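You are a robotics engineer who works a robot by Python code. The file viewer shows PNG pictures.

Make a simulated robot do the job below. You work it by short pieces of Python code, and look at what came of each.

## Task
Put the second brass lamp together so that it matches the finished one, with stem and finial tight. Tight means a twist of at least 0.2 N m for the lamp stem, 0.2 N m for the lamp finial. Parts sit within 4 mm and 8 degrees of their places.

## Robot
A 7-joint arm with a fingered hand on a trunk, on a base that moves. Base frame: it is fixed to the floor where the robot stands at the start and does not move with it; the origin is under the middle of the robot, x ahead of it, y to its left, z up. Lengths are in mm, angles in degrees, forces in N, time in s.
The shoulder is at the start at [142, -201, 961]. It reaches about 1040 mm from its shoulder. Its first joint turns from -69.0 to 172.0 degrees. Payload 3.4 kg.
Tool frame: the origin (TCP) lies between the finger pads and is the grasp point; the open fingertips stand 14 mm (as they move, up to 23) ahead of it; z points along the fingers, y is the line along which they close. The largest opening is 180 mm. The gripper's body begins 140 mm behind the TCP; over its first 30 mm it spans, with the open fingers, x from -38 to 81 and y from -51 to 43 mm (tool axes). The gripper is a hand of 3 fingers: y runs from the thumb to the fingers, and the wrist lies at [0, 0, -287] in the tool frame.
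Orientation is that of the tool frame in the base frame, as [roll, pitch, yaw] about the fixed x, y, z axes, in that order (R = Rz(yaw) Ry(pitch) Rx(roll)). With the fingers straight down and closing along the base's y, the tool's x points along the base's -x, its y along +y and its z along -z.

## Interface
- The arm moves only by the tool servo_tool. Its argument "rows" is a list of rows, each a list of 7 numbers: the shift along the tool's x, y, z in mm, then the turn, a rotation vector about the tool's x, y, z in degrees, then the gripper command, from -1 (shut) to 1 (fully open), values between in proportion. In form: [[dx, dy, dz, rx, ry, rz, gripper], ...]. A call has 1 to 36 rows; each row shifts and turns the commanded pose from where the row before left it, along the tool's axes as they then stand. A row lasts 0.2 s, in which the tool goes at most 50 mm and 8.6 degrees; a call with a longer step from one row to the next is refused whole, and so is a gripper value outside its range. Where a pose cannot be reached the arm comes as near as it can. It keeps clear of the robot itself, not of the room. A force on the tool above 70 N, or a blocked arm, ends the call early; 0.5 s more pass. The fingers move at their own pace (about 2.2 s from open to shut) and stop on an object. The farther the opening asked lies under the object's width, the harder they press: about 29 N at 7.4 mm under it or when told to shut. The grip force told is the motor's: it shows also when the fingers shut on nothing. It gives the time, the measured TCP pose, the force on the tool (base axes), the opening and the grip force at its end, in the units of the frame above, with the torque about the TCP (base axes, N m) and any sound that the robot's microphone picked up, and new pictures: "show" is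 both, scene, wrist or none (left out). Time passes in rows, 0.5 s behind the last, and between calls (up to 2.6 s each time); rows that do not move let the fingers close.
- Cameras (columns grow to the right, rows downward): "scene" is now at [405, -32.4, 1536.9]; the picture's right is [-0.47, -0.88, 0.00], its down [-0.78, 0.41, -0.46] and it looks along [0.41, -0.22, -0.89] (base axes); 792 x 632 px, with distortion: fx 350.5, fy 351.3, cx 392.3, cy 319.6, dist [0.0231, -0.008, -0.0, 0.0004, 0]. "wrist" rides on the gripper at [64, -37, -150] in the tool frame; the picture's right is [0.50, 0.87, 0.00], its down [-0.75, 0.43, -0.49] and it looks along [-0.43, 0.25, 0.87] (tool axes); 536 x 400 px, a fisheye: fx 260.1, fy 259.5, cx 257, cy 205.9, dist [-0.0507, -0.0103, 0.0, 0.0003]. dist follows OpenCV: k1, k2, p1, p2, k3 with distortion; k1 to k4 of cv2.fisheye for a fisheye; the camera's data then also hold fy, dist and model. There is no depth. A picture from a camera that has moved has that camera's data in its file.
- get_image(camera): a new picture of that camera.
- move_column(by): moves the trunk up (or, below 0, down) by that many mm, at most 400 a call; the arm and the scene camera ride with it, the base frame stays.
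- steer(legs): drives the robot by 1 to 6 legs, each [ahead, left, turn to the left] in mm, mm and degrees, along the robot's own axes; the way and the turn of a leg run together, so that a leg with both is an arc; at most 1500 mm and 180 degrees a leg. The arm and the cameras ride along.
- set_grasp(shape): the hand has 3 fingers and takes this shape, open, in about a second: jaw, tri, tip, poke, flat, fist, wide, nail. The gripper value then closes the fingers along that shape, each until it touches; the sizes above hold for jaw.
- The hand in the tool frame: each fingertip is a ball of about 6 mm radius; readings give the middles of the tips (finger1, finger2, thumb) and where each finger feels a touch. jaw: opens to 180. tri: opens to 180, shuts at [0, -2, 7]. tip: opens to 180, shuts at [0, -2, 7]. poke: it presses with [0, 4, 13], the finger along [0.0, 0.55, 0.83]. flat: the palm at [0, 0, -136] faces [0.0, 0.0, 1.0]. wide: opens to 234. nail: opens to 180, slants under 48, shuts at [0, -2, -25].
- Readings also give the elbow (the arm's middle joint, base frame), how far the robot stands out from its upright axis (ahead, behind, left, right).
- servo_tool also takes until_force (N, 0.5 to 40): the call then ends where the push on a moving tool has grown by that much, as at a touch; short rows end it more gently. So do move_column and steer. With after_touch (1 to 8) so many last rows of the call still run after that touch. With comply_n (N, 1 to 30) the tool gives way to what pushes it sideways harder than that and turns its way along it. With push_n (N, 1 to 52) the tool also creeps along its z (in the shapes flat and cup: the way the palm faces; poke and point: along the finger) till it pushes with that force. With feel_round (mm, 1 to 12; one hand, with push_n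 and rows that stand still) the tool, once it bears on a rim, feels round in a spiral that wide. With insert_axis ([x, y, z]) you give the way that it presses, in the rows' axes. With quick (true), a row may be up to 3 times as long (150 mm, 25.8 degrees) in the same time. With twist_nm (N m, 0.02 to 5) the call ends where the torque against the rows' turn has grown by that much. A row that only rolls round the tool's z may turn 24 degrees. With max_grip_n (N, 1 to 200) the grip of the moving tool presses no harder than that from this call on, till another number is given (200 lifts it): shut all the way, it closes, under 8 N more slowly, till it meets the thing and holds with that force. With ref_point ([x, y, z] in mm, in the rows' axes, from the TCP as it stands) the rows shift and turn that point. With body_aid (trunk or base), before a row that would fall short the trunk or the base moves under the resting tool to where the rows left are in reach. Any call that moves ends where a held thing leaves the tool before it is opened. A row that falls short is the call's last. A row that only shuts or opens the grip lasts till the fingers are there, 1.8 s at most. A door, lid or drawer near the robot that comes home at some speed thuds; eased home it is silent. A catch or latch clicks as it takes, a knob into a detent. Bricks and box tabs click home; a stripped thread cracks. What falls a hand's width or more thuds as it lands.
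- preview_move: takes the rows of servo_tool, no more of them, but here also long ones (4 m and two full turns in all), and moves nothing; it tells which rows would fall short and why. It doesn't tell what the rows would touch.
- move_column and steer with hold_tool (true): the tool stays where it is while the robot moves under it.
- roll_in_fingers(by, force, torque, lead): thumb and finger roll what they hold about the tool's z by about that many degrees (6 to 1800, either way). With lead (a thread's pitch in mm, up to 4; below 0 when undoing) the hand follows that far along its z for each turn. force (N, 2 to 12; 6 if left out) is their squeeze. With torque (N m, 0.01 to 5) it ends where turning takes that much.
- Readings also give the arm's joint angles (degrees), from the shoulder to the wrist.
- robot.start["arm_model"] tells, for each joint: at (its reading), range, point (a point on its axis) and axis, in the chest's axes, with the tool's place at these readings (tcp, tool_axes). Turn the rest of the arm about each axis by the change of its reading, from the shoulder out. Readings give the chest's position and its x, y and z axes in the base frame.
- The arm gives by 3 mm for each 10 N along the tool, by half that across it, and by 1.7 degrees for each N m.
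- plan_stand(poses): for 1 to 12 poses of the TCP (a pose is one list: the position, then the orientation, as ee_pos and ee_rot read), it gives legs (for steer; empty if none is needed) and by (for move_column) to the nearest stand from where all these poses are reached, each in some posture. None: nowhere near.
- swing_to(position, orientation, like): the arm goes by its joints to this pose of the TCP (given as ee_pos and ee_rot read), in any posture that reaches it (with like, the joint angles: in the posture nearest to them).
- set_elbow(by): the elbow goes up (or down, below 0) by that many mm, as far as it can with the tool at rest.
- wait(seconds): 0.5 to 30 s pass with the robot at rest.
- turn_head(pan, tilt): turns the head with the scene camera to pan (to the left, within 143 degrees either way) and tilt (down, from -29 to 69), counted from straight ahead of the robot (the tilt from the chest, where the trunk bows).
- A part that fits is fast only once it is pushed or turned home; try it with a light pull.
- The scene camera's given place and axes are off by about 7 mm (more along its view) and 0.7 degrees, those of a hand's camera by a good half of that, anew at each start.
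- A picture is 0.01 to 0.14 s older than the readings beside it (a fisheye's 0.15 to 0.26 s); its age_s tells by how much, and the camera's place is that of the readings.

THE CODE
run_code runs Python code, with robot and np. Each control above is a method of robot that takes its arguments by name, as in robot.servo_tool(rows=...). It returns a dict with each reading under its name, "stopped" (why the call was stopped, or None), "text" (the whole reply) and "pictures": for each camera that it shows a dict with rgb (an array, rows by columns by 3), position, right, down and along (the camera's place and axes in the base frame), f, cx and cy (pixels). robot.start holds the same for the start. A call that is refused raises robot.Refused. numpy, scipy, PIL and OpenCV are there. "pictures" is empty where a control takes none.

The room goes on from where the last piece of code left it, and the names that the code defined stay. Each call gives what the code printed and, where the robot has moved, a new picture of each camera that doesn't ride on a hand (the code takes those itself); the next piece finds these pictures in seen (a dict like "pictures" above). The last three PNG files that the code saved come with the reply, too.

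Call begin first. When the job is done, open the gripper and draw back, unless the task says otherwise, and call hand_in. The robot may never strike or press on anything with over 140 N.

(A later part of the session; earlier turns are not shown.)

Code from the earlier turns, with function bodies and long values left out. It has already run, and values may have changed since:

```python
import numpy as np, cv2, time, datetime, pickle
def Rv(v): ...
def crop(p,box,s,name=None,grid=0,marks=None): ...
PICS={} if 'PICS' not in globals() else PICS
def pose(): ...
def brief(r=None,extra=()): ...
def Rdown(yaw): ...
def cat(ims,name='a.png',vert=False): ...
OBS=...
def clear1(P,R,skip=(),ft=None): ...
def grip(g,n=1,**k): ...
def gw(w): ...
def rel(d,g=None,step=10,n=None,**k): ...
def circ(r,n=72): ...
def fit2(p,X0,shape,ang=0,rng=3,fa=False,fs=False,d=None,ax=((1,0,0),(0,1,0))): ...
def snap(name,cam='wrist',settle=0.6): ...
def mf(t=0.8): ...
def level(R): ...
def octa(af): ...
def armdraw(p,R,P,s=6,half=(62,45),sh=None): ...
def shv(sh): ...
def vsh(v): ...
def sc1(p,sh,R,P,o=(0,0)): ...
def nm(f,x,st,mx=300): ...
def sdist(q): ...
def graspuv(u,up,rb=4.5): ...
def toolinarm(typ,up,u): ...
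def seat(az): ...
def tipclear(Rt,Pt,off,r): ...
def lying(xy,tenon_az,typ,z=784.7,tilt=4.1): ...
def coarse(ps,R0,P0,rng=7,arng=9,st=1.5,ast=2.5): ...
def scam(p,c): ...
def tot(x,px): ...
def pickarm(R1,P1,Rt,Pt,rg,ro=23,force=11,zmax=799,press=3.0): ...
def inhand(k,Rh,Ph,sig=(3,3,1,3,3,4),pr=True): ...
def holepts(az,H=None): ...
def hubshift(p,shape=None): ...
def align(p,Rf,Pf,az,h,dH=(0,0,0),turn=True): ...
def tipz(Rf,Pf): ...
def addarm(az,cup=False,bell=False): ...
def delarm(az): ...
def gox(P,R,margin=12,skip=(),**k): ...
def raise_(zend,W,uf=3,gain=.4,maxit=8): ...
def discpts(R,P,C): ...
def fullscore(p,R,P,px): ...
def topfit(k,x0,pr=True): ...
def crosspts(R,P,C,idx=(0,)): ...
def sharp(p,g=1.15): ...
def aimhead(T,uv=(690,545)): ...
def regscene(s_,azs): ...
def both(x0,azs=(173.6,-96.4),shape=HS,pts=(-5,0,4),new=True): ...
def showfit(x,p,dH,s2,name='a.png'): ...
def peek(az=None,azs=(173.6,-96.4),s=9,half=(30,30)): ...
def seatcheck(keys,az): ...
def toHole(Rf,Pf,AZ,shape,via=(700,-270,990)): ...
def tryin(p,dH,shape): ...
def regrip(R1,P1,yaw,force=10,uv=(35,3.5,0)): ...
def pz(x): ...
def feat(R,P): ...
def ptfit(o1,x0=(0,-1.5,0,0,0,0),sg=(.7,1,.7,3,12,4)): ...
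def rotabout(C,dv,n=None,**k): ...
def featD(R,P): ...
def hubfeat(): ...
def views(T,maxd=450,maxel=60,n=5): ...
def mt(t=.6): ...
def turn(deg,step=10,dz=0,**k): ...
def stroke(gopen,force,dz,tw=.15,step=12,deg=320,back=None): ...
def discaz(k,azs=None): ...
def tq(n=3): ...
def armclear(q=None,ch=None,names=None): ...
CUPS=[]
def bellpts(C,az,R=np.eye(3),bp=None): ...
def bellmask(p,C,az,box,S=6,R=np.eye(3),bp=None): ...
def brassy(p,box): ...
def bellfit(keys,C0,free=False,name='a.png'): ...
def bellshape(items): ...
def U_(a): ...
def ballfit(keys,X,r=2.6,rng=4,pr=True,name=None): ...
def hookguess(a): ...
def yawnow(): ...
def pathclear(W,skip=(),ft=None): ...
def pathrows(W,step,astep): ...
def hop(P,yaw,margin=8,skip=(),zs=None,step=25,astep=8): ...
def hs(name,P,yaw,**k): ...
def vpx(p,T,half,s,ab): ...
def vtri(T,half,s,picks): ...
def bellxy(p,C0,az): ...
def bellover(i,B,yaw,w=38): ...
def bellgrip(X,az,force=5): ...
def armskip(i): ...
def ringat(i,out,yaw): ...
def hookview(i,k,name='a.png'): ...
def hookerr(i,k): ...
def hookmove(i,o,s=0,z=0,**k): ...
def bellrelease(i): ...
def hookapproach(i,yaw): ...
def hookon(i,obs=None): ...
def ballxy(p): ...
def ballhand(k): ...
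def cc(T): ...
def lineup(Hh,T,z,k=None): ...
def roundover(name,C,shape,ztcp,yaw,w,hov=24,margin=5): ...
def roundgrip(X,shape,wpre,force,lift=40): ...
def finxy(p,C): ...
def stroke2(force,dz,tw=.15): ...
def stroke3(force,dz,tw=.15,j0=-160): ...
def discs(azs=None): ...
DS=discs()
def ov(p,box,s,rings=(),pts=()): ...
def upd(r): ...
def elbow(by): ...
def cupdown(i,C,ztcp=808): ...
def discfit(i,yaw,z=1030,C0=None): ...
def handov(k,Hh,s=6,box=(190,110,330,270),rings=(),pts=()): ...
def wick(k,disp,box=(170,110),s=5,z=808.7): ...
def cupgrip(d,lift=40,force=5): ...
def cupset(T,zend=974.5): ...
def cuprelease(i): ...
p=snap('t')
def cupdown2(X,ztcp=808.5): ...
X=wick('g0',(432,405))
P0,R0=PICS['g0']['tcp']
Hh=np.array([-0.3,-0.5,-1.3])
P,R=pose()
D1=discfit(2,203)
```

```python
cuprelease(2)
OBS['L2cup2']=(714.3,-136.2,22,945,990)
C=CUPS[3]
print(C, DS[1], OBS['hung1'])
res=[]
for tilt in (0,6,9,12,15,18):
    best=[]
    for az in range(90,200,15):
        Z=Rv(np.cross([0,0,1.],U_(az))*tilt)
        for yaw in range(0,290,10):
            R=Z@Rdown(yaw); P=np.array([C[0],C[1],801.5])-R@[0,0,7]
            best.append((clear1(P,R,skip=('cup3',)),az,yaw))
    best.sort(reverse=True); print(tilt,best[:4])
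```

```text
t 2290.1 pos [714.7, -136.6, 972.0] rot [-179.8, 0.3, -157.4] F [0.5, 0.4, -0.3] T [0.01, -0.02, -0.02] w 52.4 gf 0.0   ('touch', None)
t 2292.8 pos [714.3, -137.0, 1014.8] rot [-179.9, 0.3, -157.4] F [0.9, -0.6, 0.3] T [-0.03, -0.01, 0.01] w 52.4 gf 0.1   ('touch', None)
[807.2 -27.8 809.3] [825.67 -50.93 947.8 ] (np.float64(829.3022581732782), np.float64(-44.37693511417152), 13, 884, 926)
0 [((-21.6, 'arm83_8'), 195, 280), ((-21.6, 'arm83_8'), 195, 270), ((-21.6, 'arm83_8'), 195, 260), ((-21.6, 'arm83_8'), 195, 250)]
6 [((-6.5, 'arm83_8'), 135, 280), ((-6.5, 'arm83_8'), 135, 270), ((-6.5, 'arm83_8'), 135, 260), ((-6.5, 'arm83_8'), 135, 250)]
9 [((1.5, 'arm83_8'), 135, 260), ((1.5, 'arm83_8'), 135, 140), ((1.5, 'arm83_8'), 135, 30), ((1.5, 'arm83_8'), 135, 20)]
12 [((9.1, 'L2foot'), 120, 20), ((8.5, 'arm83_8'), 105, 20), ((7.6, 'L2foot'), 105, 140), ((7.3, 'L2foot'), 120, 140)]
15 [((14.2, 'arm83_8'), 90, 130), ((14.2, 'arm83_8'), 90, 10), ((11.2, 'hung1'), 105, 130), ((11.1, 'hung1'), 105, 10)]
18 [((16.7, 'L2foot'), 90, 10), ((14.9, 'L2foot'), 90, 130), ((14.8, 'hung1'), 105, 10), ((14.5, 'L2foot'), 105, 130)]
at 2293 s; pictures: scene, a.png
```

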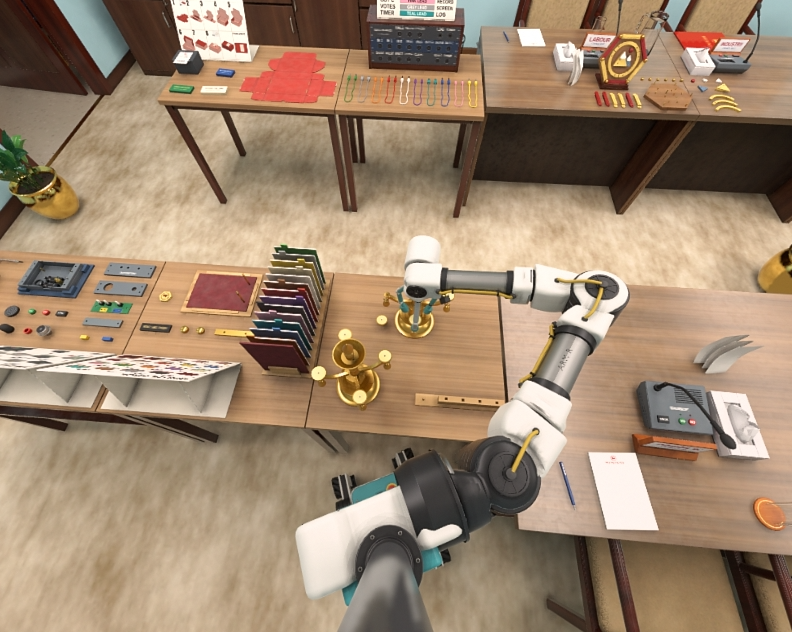

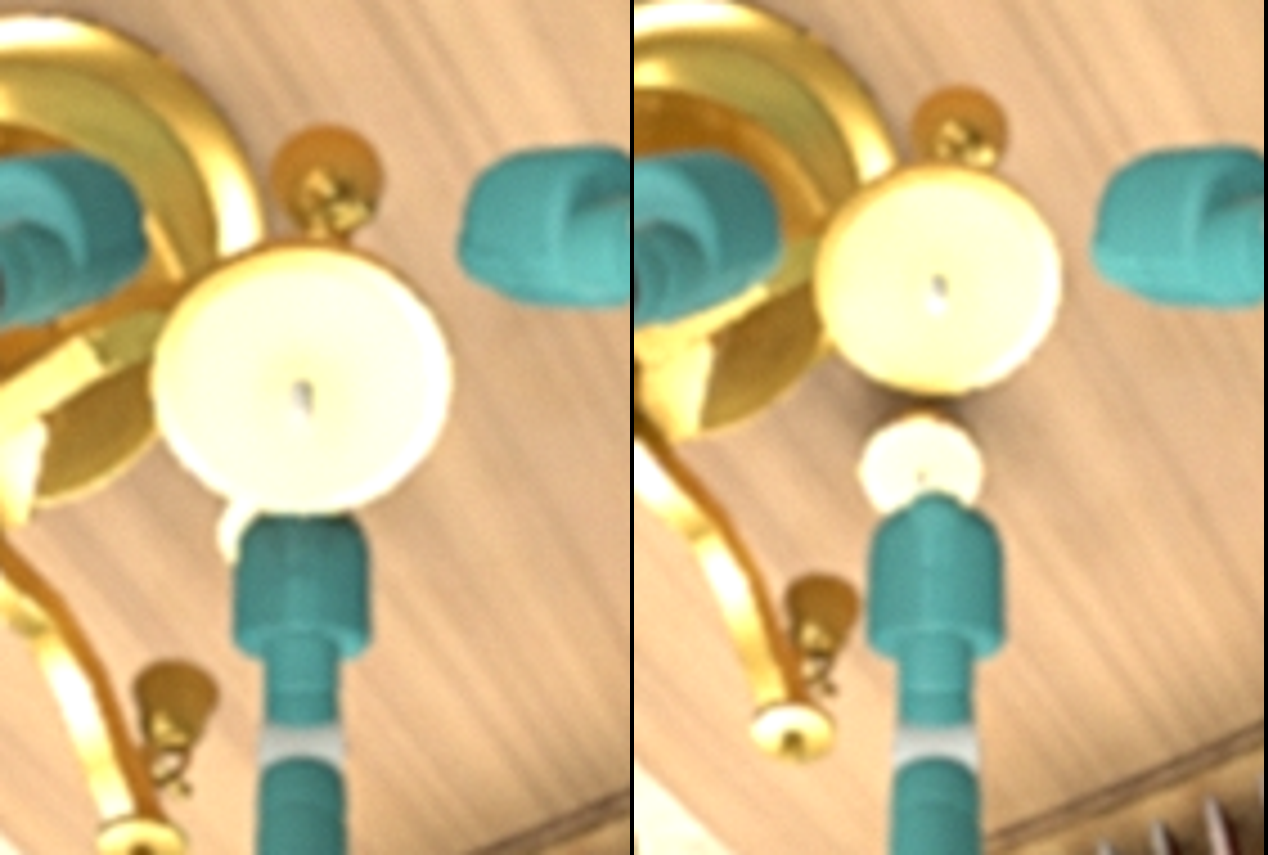

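```python
C=CUPS[3]; grip(gw(55),2)
ZT3=Rv(np.cross([0,0,1.],U_(115))*12); RT3=ZT3@Rdown(140); print(RT3[:,2])
PG3=np.array([C[0],C[1],802.0])-RT3@[0,0,7]; print(PG3, clear1(PG3,RT3,skip=('cup3',)))
for s in (20,30,50,80,120): print(s,clear1(PG3-RT3[:,2]*s,RT3,skip=('cup3',)))
P,R=pose(); gox([P[0],P[1],1035],R,margin=5)
gox([715,-60,1035],Rdown(190),margin=10); gox([785,45,1035],Rdown(150),margin=10)
gox([790,45,930],RT3,margin=10); print(armclear()); brief(extra=('joint angles',))
gox([795,15,850],RT3,margin=10); print(armclear()); brief(extra=('joint angles',))
p=snap('t'); crop(sharp(p),(0,0,536,400),2.4,'a.png')
```

```text
[ 0.09 -0.19 -0.98]
[806.58 -26.48 808.85] (7.4, 'L2foot')
20 (11.7, 'L2foot')
30 (13.5, 'hung1')
50 (9.1, 'hung1')
80 (0.5, 'hung1')
120 (6.5, 'hung1')
(99.9, 'L1core')
t 2300.0 pos [790.3, 44.3, 930.8] rot [-174.9, 10.8, 140.5] F [0.4, -0.5, -0.3] T [-0.03, 0.0, 0.01] w 53.0 gf 0.1   ('joint angles', [90.2, 23.7, -110.8, 88.2, 83.9, -79.5, 34.6])
Traceback (most recent call last):
  File "code278", line 8, in <module>
    gox([795,15,850],RT3,margin=10); print(armclear()); brief(extra=('joint angles',))
    ~~~^^^^^^^^^^^^^^^^^^^^^^^^^^^^
Exception: too close (0.2, 'L1cup1')
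at 2300 s; pictures: scene
```

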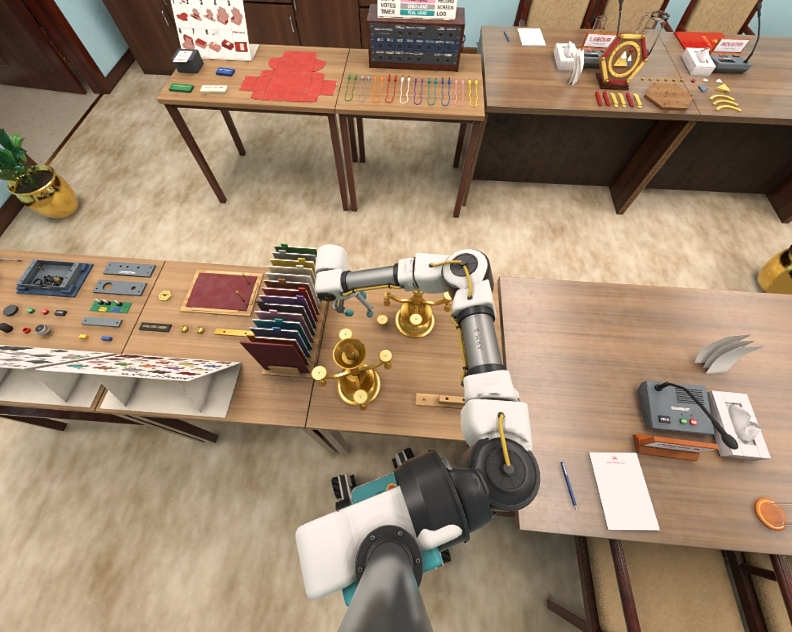

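```python
RT3=ZT3@Rdown(20); PG3=np.array([C[0],C[1],802.0])-RT3@[0,0,7]
for s in (0,10,20,30,40): print(s,clear1(PG3-RT3[:,2]*s,RT3,skip=('cup3',)))
for W_ in ([795,45,930],[795,30,880],[797,10,850],[800,-10,842]): print(W_,clear1(W_,RT3))
gox([795,45,945],ZT3@Rdown(80),margin=10); gox([795,45,930],RT3,margin=10); print(armclear()); brief(extra=('joint angles',))
gox([795,30,880],RT3,margin=10); print(armclear())
gox([797,10,850],RT3,margin=10); print(armclear()); brief(extra=('joint angles',))
p=snap('t'); crop(sharp(p),(0,0,536,400),2.4,'a.png')
```

```text
0 (7.7, 'L2foot')
10 (9.8, 'L2foot')
20 (12.1, 'L2foot')
30 (13.2, 'hung1')
40 (10.9, 'hung1')
[795, 45, 930] (56.4, 'hung1')
[795, 30, 880] (41.3, 'hung1')
[797, 10, 850] (23.3, 'cup3')
[800, -10, 842] (15.9, 'cup3')
(96.1, 'L1core')
t 2304.6 pos [794.2, 45.5, 929.2] rot [168.4, -1.1, 20.2] F [0.2, 0.6, 0.2] T [-0.01, -0.03, -0.02] w 53.0 gf 0.1   ('joint angles', [86.0, 24.3, -105.3, 87.0, 80.2, -82.7, 153.4])
(76.4, 'L1core')
(72.5, 'L1core')
t 2307.4 pos [798.0, 6.9, 849.9] rot [167.8, -1.2, 20.2] F [-0.7, -0.1, -0.3] T [-0.01, 0.0, 0.0] w 53.0 gf 0.0   ('joint angles', [80.5, 26.2, -109.8, 84.7, 75.2, -75.6, 152.4])
at 2308 s; pictures: scene, a.png
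```

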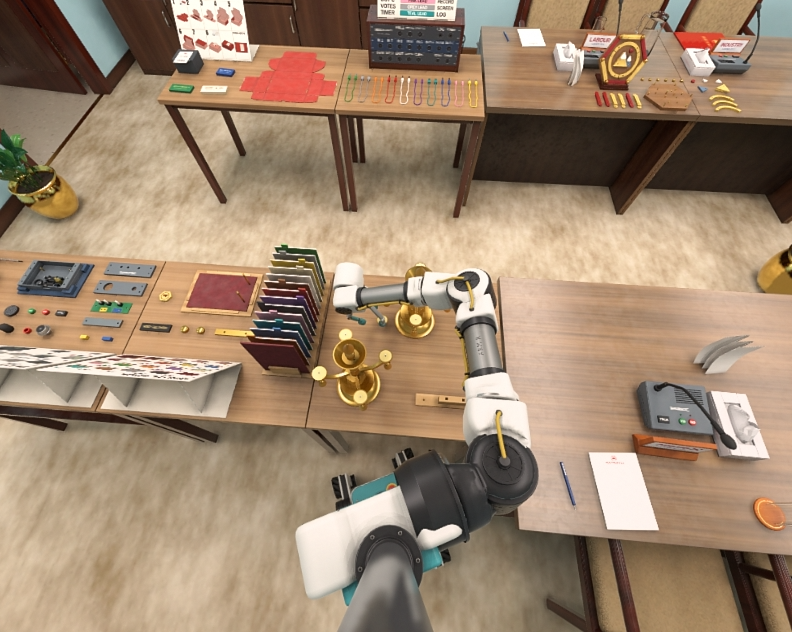

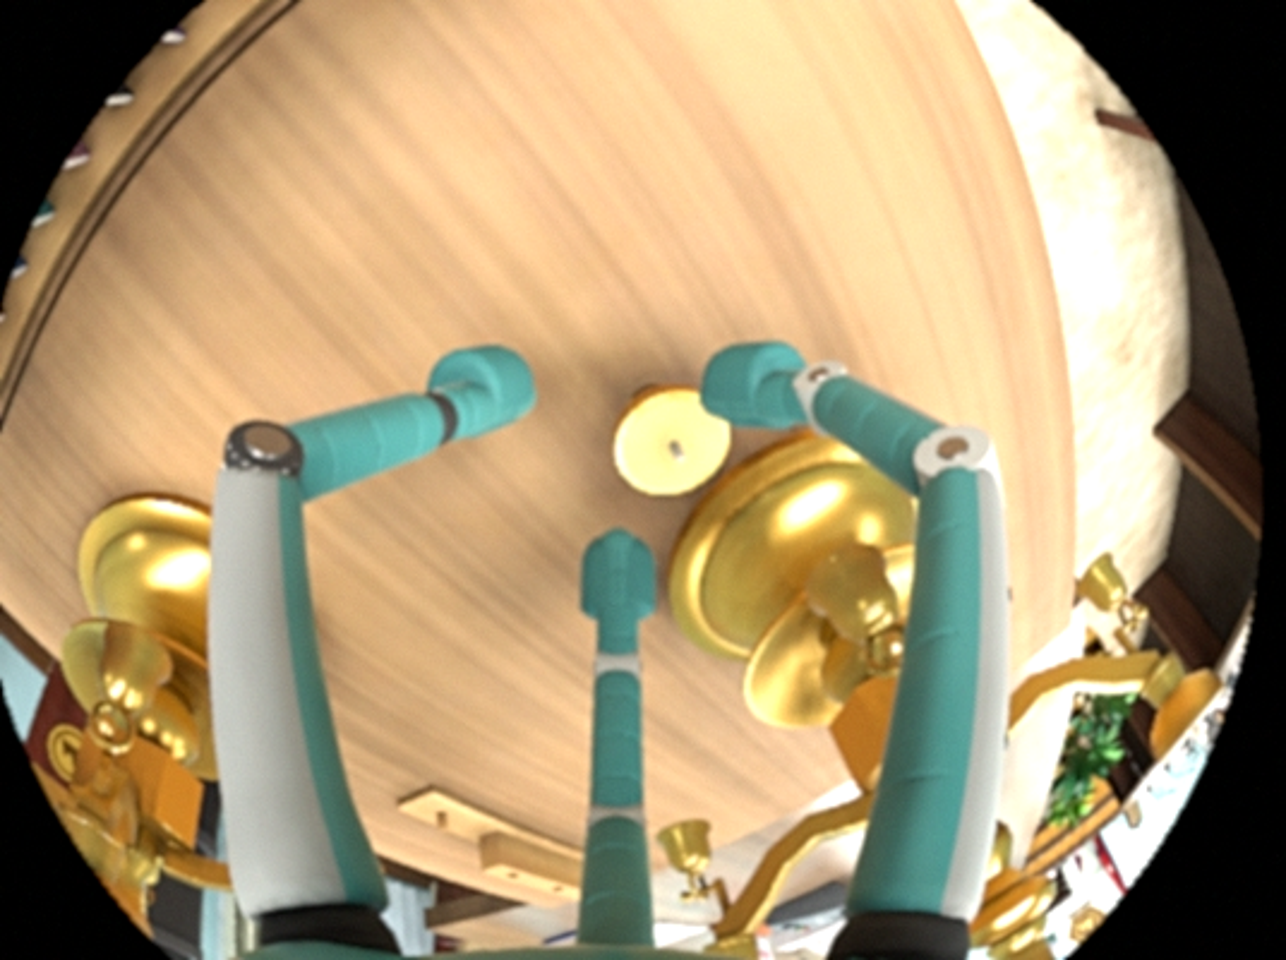

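```python
X=wick('t',(673,443),box=(0,0),s=2.4); print(X)
PG3=np.array([X[0],X[1],802.0])-RT3@[0,0,7]
gox(PG3-RT3[:,2]*30,RT3,margin=8,skip=('cup3',),step=8,until_force=2.5); brief(extra=('touch',)); level(RT3); print(armclear())
p=snap('t'); P,R=p['tcp']; print(P,clear1(P,R,skip=('cup3',)))
cat([crop(sharp(p),(150,100,450,400),3.2)],'a.png')
```

```text
[807.   -26.68 808.7 ]
t 2309.7 pos [803.8, -19.5, 839.7] rot [167.8, -1.2, 20.2] F [0.4, 0.2, -0.4] T [-0.02, 0.0, 0.02] w 53.0 gf 0.1   ('touch', None)
(57.6, 'L2finial')
[804.23 -20.08 839.24] (13.5, 'hung1')
at 2311 s; pictures: scene, a.png
```

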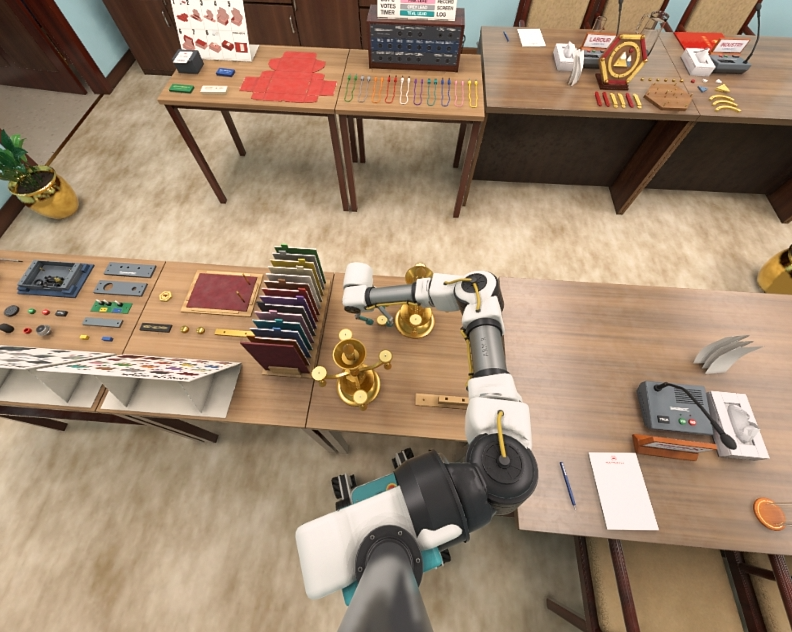

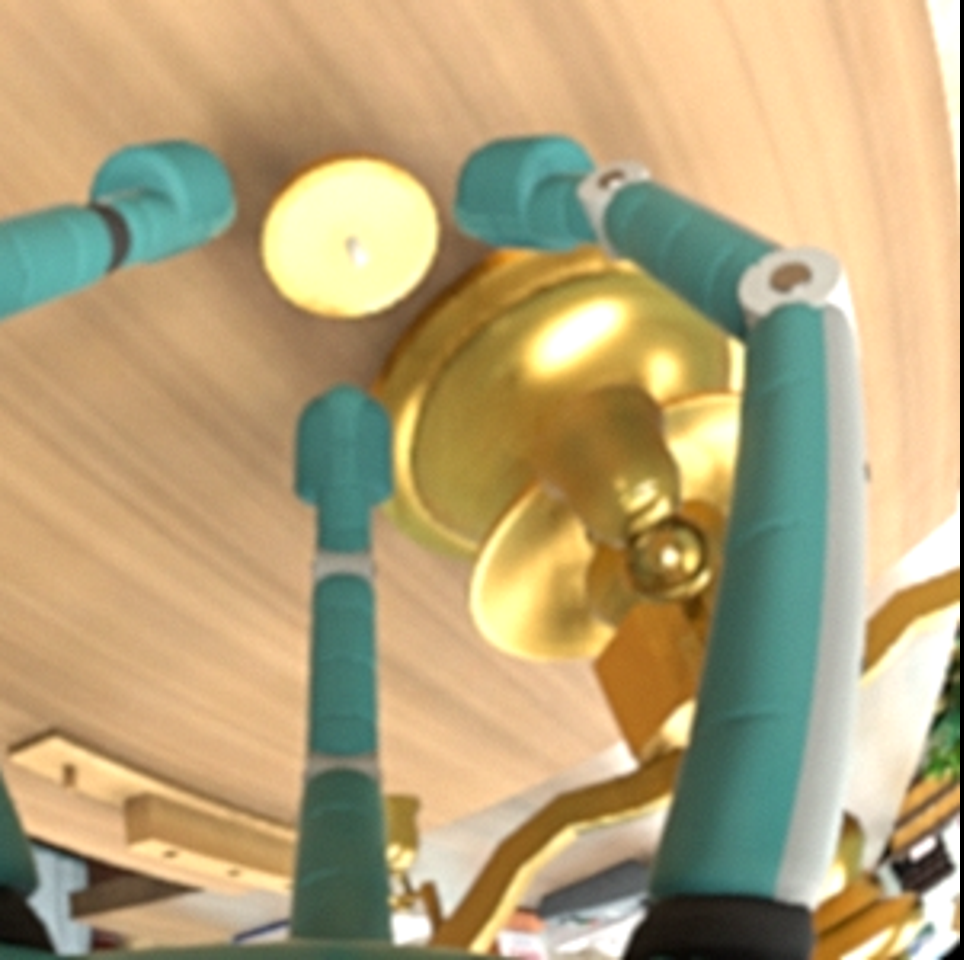

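```python
X=wick('t',(351,241),box=(150,100),s=3.2); P,R=PICS['t']['tcp']; print(X)
PG=np.array([X[0],X[1],802.0])-R@[0,0,7]; d=PG-P; dt=R.T@d; print(d,dt)
rel(R@[dt[0],dt[1],0],n=1); r=rel(R@[0,0,dt[2]],step=2.5,until_force=2.0); brief(extra=('touch','fingertips')); print(armclear(),mf(.6))
p=snap('g0'); P,R=p['tcp']; Xe=P+R@[0,0,7]; print(P,Xe,clear1(P,R,skip=('cup3',)))
cat([ov(p,(170,110,350,290),5,[([Xe[0],Xe[1],809.3],20.5)],[[Xe[0],Xe[1],808.7]]),crop(sharp(p),(230,180,450,400),4)],'a.png')
```

```text
[807.32 -27.73 808.7 ]
[  2.53  -6.33 -30.39] [-0.08  0.4  31.14]
t 2314.2 pos [806.2, -25.4, 807.1] rot [168.1, -0.6, 19.7] F [-0.2, -0.5, -0.4] T [-0.02, -0.02, 0.0] w 53.0 gf 0.1   ('touch', None) ('fingertips', [[28.9, 15.7, 6.6], [-30.1, 17.0, 7.7], [-0.3, -33.8, 8.2]])
(47.4, 'L2bowl') [-0.25 -0.22 -0.33]
[805.92 -25.57 808.13] [806.48 -26.9  801.28] (9.0, 'L2foot')
at 2315 s; pictures: scene, a.png
```

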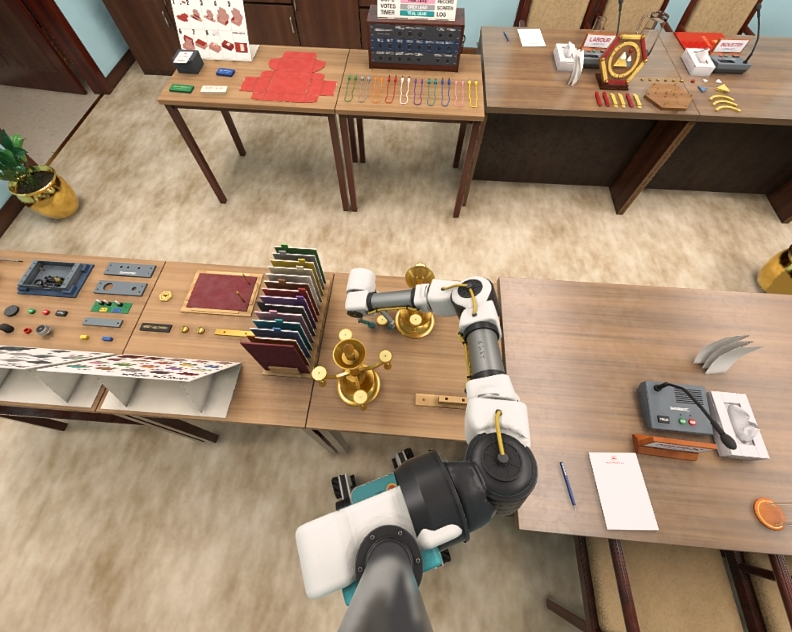

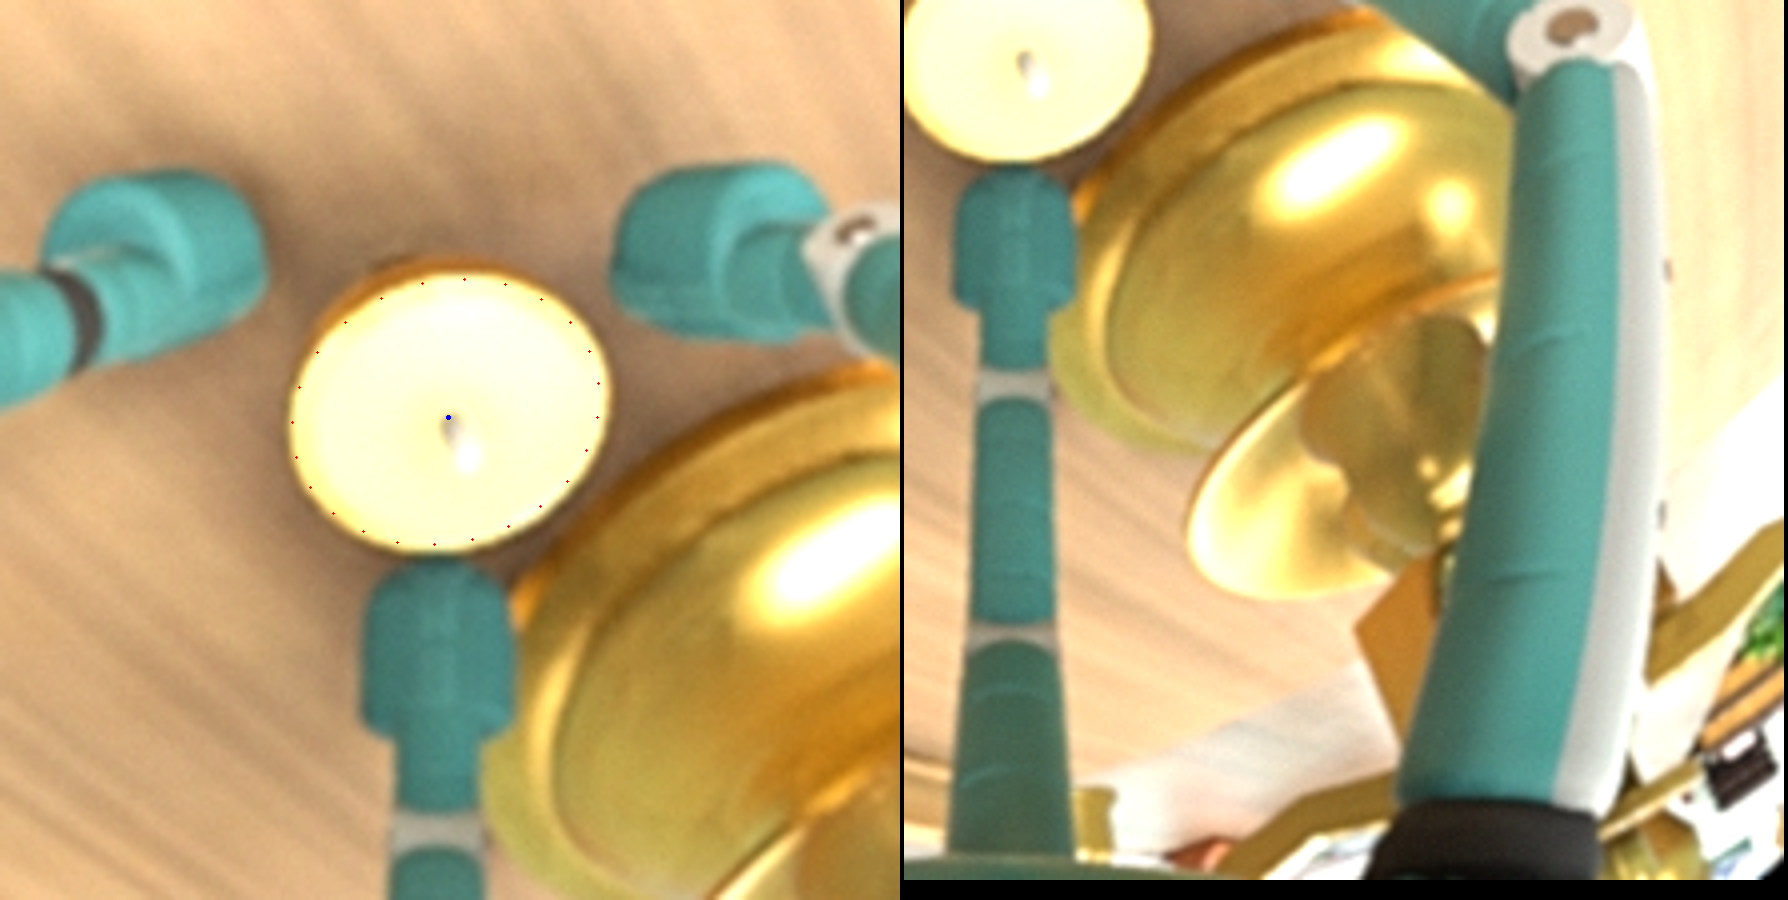

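```python
rel([0.3,-0.9,0.8],n=1); grip(gw(46),2); brief(extra=('touch',))
grip(-1,1,max_grip_n=4); grip(-1,4); brief(extra=('touch','fingertips','mean force'))
p=snap('g1',settle=0); P,R=p['tcp']; print(P,clear1(P,R,skip=('cup3',)))
cat([crop(sharp(PICS[k]),(190,110,330,270),5) for k in ('g0','g1')],'a.png')
```

```text
t 2317.2 pos [806.8, -28.0, 809.3] rot [168.1, -0.7, 19.7] F [0.1, 0.6, -0.5] T [-0.03, 0.02, 0.0] w 46.2 gf 0.1   ('touch', None)
t 2319.1 pos [806.8, -28.0, 809.2] rot [168.1, -0.6, 19.7] F [-0.5, -0.1, 0.3] T [0.0, -0.03, -0.01] w 35.4 gf 4.2   ('touch', [[17.7, 10.3, 6.6], [-17.5, 11.1, 6.7], [-0.2, -18.9, 5.7]]) ('fingertips', [[20.8, 12.6, 6.7], [-21.9, 12.7, 6.5], [0.2, -23.8, 7.3]]) ('mean force', [-0.21, 0.08, -0.27])
[806.79 -27.65 809.95] (8.4, 'arm83_8')
at 2319 s; pictures: scene, a.png
```

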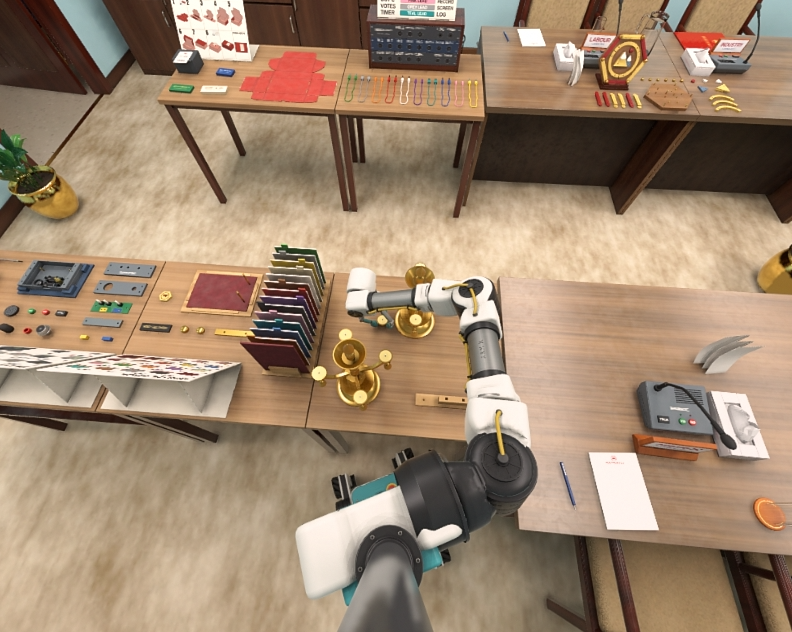

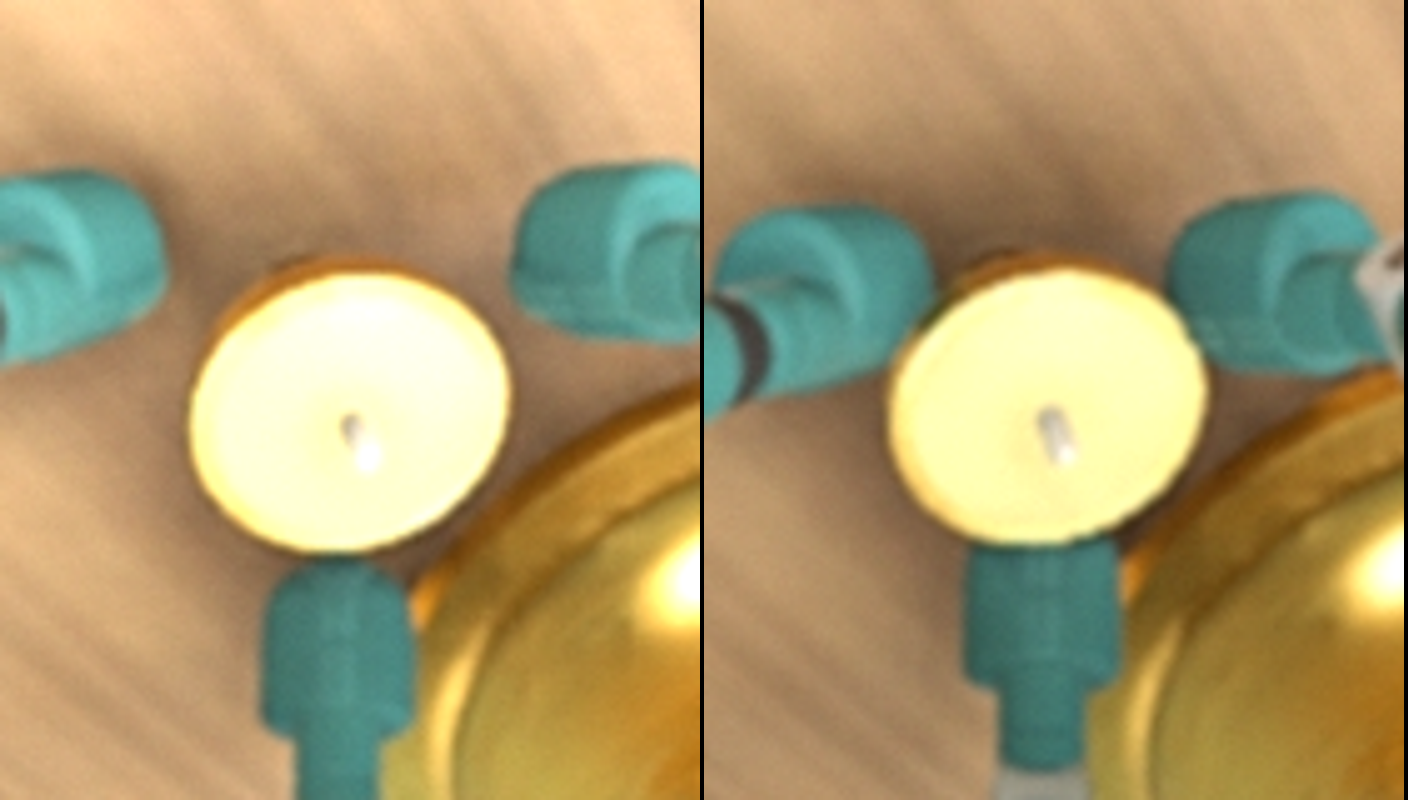

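```python
OBS.pop('cup3',None)
r=rel([-1,2.2,5],step=2,until_force=2.5); brief(extra=('touch',)); p=snap('g2',settle=0)
r=rel([-6,25,0],step=5,until_force=2.5); brief(extra=('touch',))
P,R=pose(); gox([815,45,P[2]],R,margin=8,step=8); brief(extra=('touch',)); W=mf(.6); print(W,armclear()); p=snap('g3',settle=0)
cat([crop(sharp(PICS[k]),(190,110,330,270),5) for k in ('g2','g3')],'a.png')
```

```text
t 2320.6 pos [805.7, -25.0, 814.6] rot [168.1, -0.7, 19.7] F [0.5, 0.5, -1.2] T [0.02, -0.01, 0.0] w 35.4 gf 4.5   ('touch', [[17.0, 9.8, 7.1], [-16.9, 10.6, 6.8], [0.1, -19.3, 6.5]])
t 2322.3 pos [799.6, -0.3, 813.4] rot [168.1, -0.6, 19.7] F [-0.6, -0.3, -0.8] T [-0.02, -0.03, -0.01] w 35.5 gf 4.3   ('touch', [[16.3, 9.7, 6.6], [-17.4, 9.7, 7.6], [-0.2, -19.8, 6.3]])
t 2323.9 pos [814.6, 45.6, 814.8] rot [168.0, -0.6, 19.7] F [0.3, 0.0, -0.8] T [0.01, -0.01, 0.04] w 36.7 gf 3.7   ('touch', [[16.7, 10.0, 5.9], [-16.6, 9.5, 6.1], [0.5, -18.8, 6.5]])
[ 0.08 -0.04 -0.46] (57.9, 'L1core')
at 2325 s; pictures: scene, a.png
```

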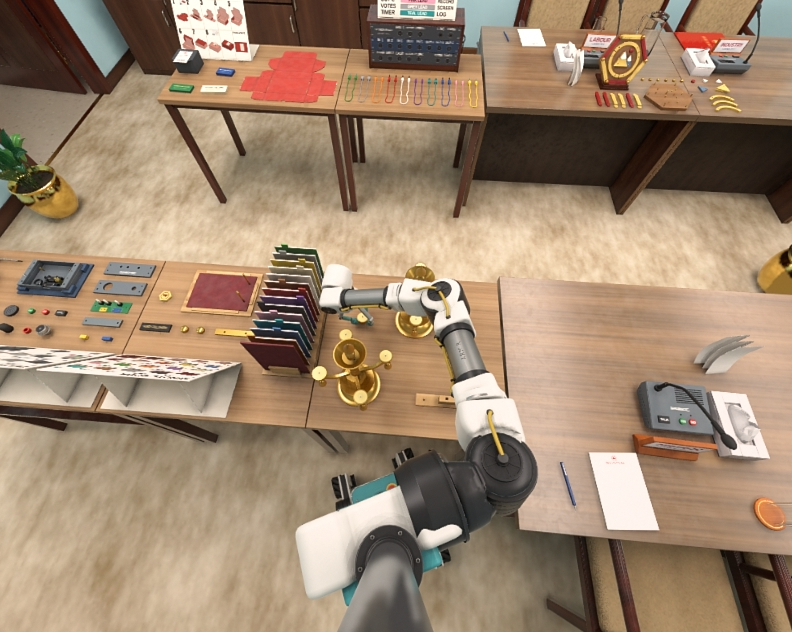

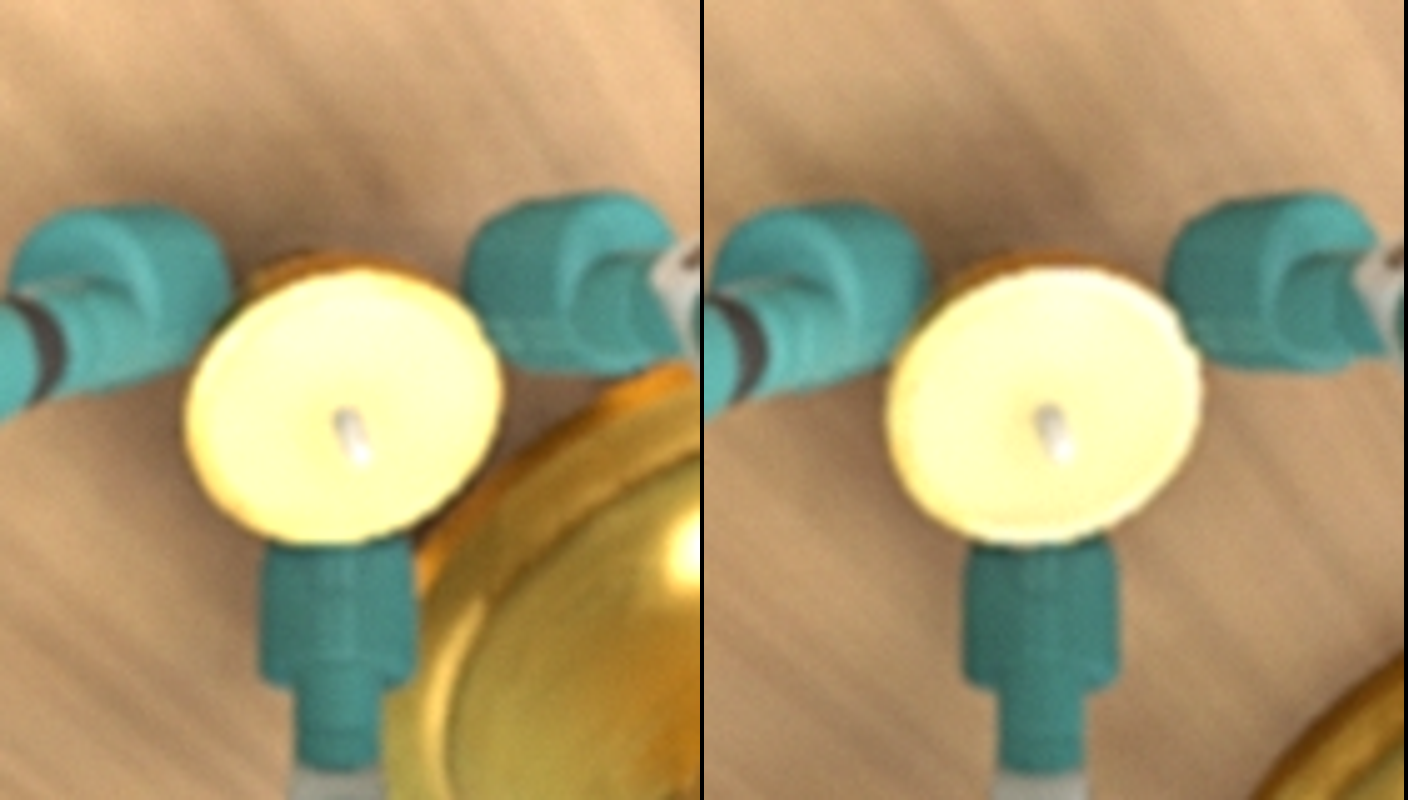

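```python
r=rel([0,0,-6],step=1,until_force=1.6); brief(extra=('touch',)); print(mf(.6)-W)
grip(gw(55),3); brief(extra=('touch',)); p=snap('g4')
P,R=pose(); rel(-R[:,2]*40,step=5); Xc=P+R@[0,0,7]; CUPS[3]=np.array([Xc[0],Xc[1],809.3]); OBS['cup3']=(Xc[0],Xc[1],22,770,819); print(Xc)
print([(y,)+clear1([Xc[0],Xc[1],808],Rdown(y),skip=('cup3',)) for y in range(10,140,10)])
p=snap('g5')
cat([crop(sharp(PICS[k]),(190,110,330,270),5) for k in ('g4','g5')],'a.png')
```

```text
t 2326.8 pos [814.3, 45.6, 808.3] rot [168.1, -0.7, 19.7] F [-0.8, -0.4, -0.3] T [0.01, -0.01, 0.0] w 36.7 gf 4.0 STOP: stopped in row 6: the force on the tool changed by as much as was asked; the commanded pose now lies on the row's line, as far along as the tool got ('touch', [[17.5, 10.3, 6.5], [-16.9, 10.2, 5.8], [0.2, -19.2, 6.1]])
[-0.42 -0.2   0.19]
t 2329.5 pos [814.1, 45.8, 808.2] rot [168.1, -0.6, 19.7] F [-0.3, 0.4, 0.9] T [0.0, -0.01, -0.03] w 54.4 gf 0.1   ('touch', None)
[814.87  44.17 801.95]
[(10, 40.3, 'arm83_8'), (20, 40.3, 'arm83_8'), (30, 34.9, 'hung1'), (40, 23.2, 'hung1'), (50, 12.2, 'hung1'), (60, 3.5, 'hung1'), (70, 0.3, 'hung1'), (80, 4.6, 'hung1'), (90, 13.8, 'hung1'), (100, 24.9, 'hung1'), (110, 36.6, 'hung1'), (120, 32.8, 'L1cup1'), (130, 29.0, 'L1cup1')]
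at 2333 s; pictures: scene, a.png
```

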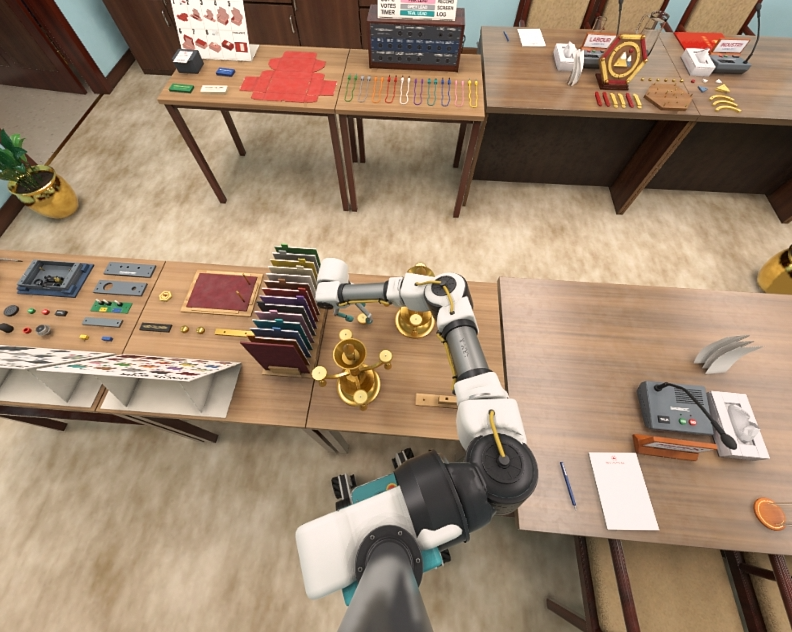

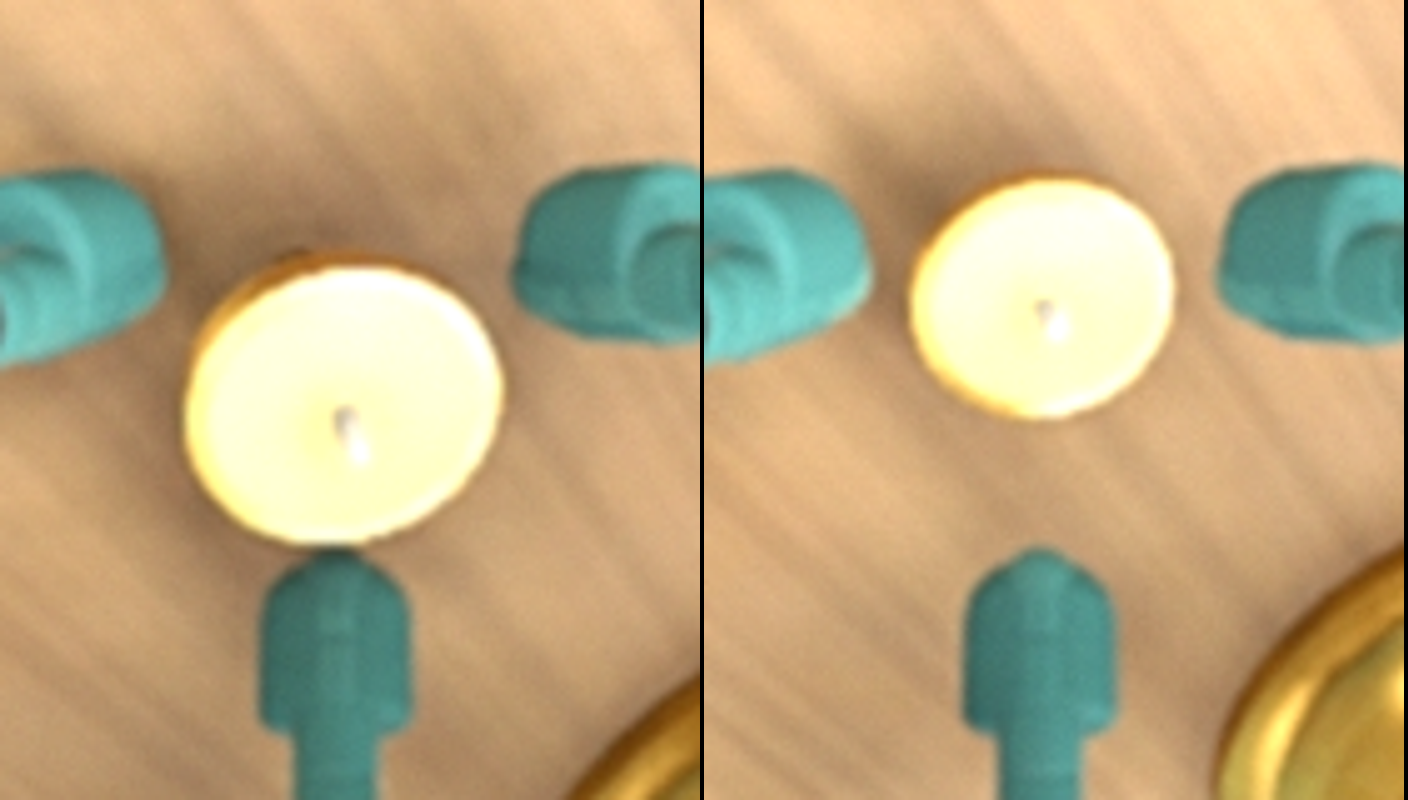

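```python
C=CUPS[3]
gox([C[0],C[1],838],Rdown(20),skip=('cup3',),margin=10); level(Rdown(20)); print(armclear())
p=snap('t'); X=fit2(p,C,circ(20.8),rng=3)[0]; print(X)
cat([ov(p,(170,110,350,290),5,[(X,20.8)],[X-[0,0,.6]])],'a.png')
```

```text
(52.5, 'L2finial')
[815.84  42.45 809.3 ]
at 2335 s; pictures: scene, a.png
```

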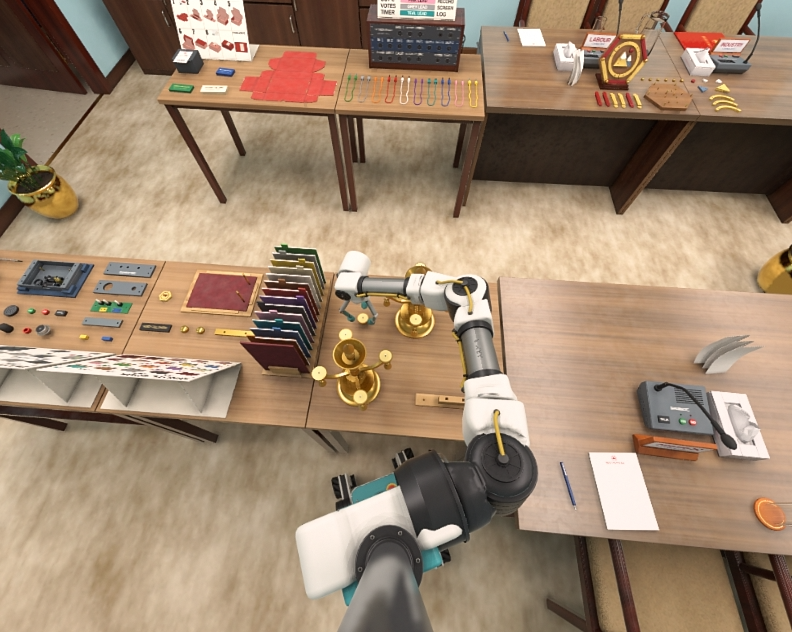

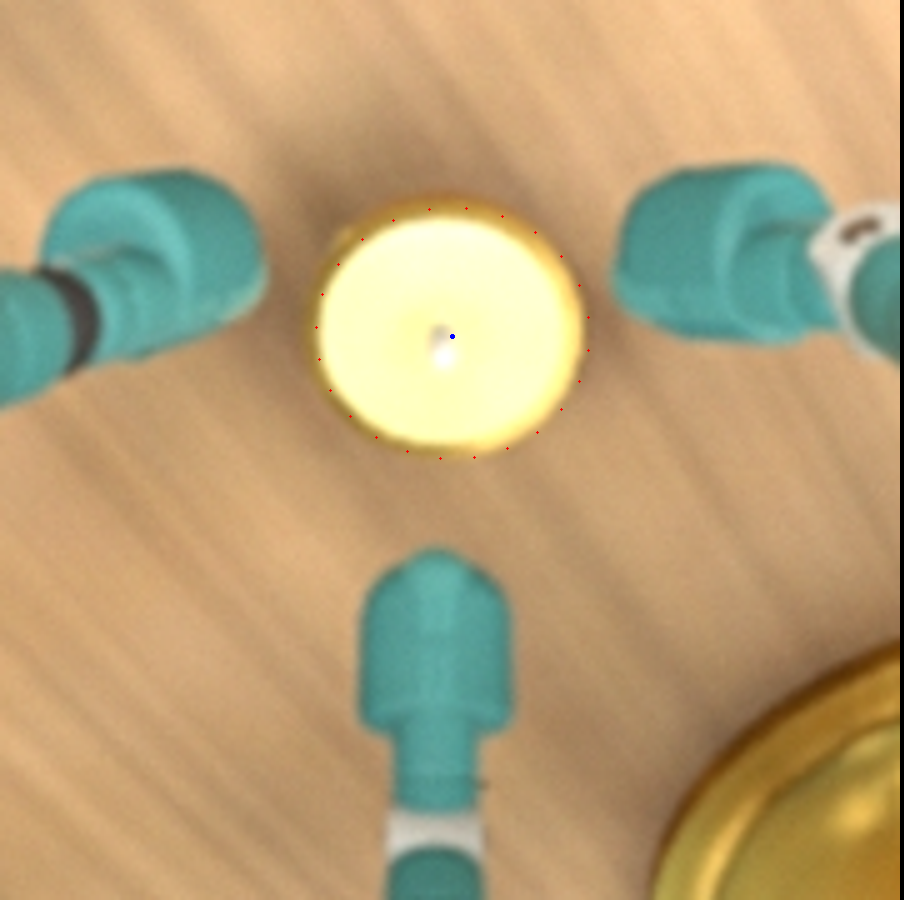

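```python
X=wick('t',(442,333)); cupdown2(X)
```

```text
[814.96  43.99 808.7 ] [ -0.1   -0.96 -28.9 ]
t 2337.9 pos [814.1, 43.9, 808.3] rot [-180.0, -0.1, 20.0] F [0.0, -0.4, -0.4] T [0.03, 0.02, 0.0] w 54.4 gf 0.0   ('touch', None) ('joint angles', [74.4, 24.2, -103.3, 72.4, 81.0, -67.0, 140.2])
(45.8, 'L2finial')
[814.07  44.62 808.22]
at 2339 s; pictures: scene, a.png
```

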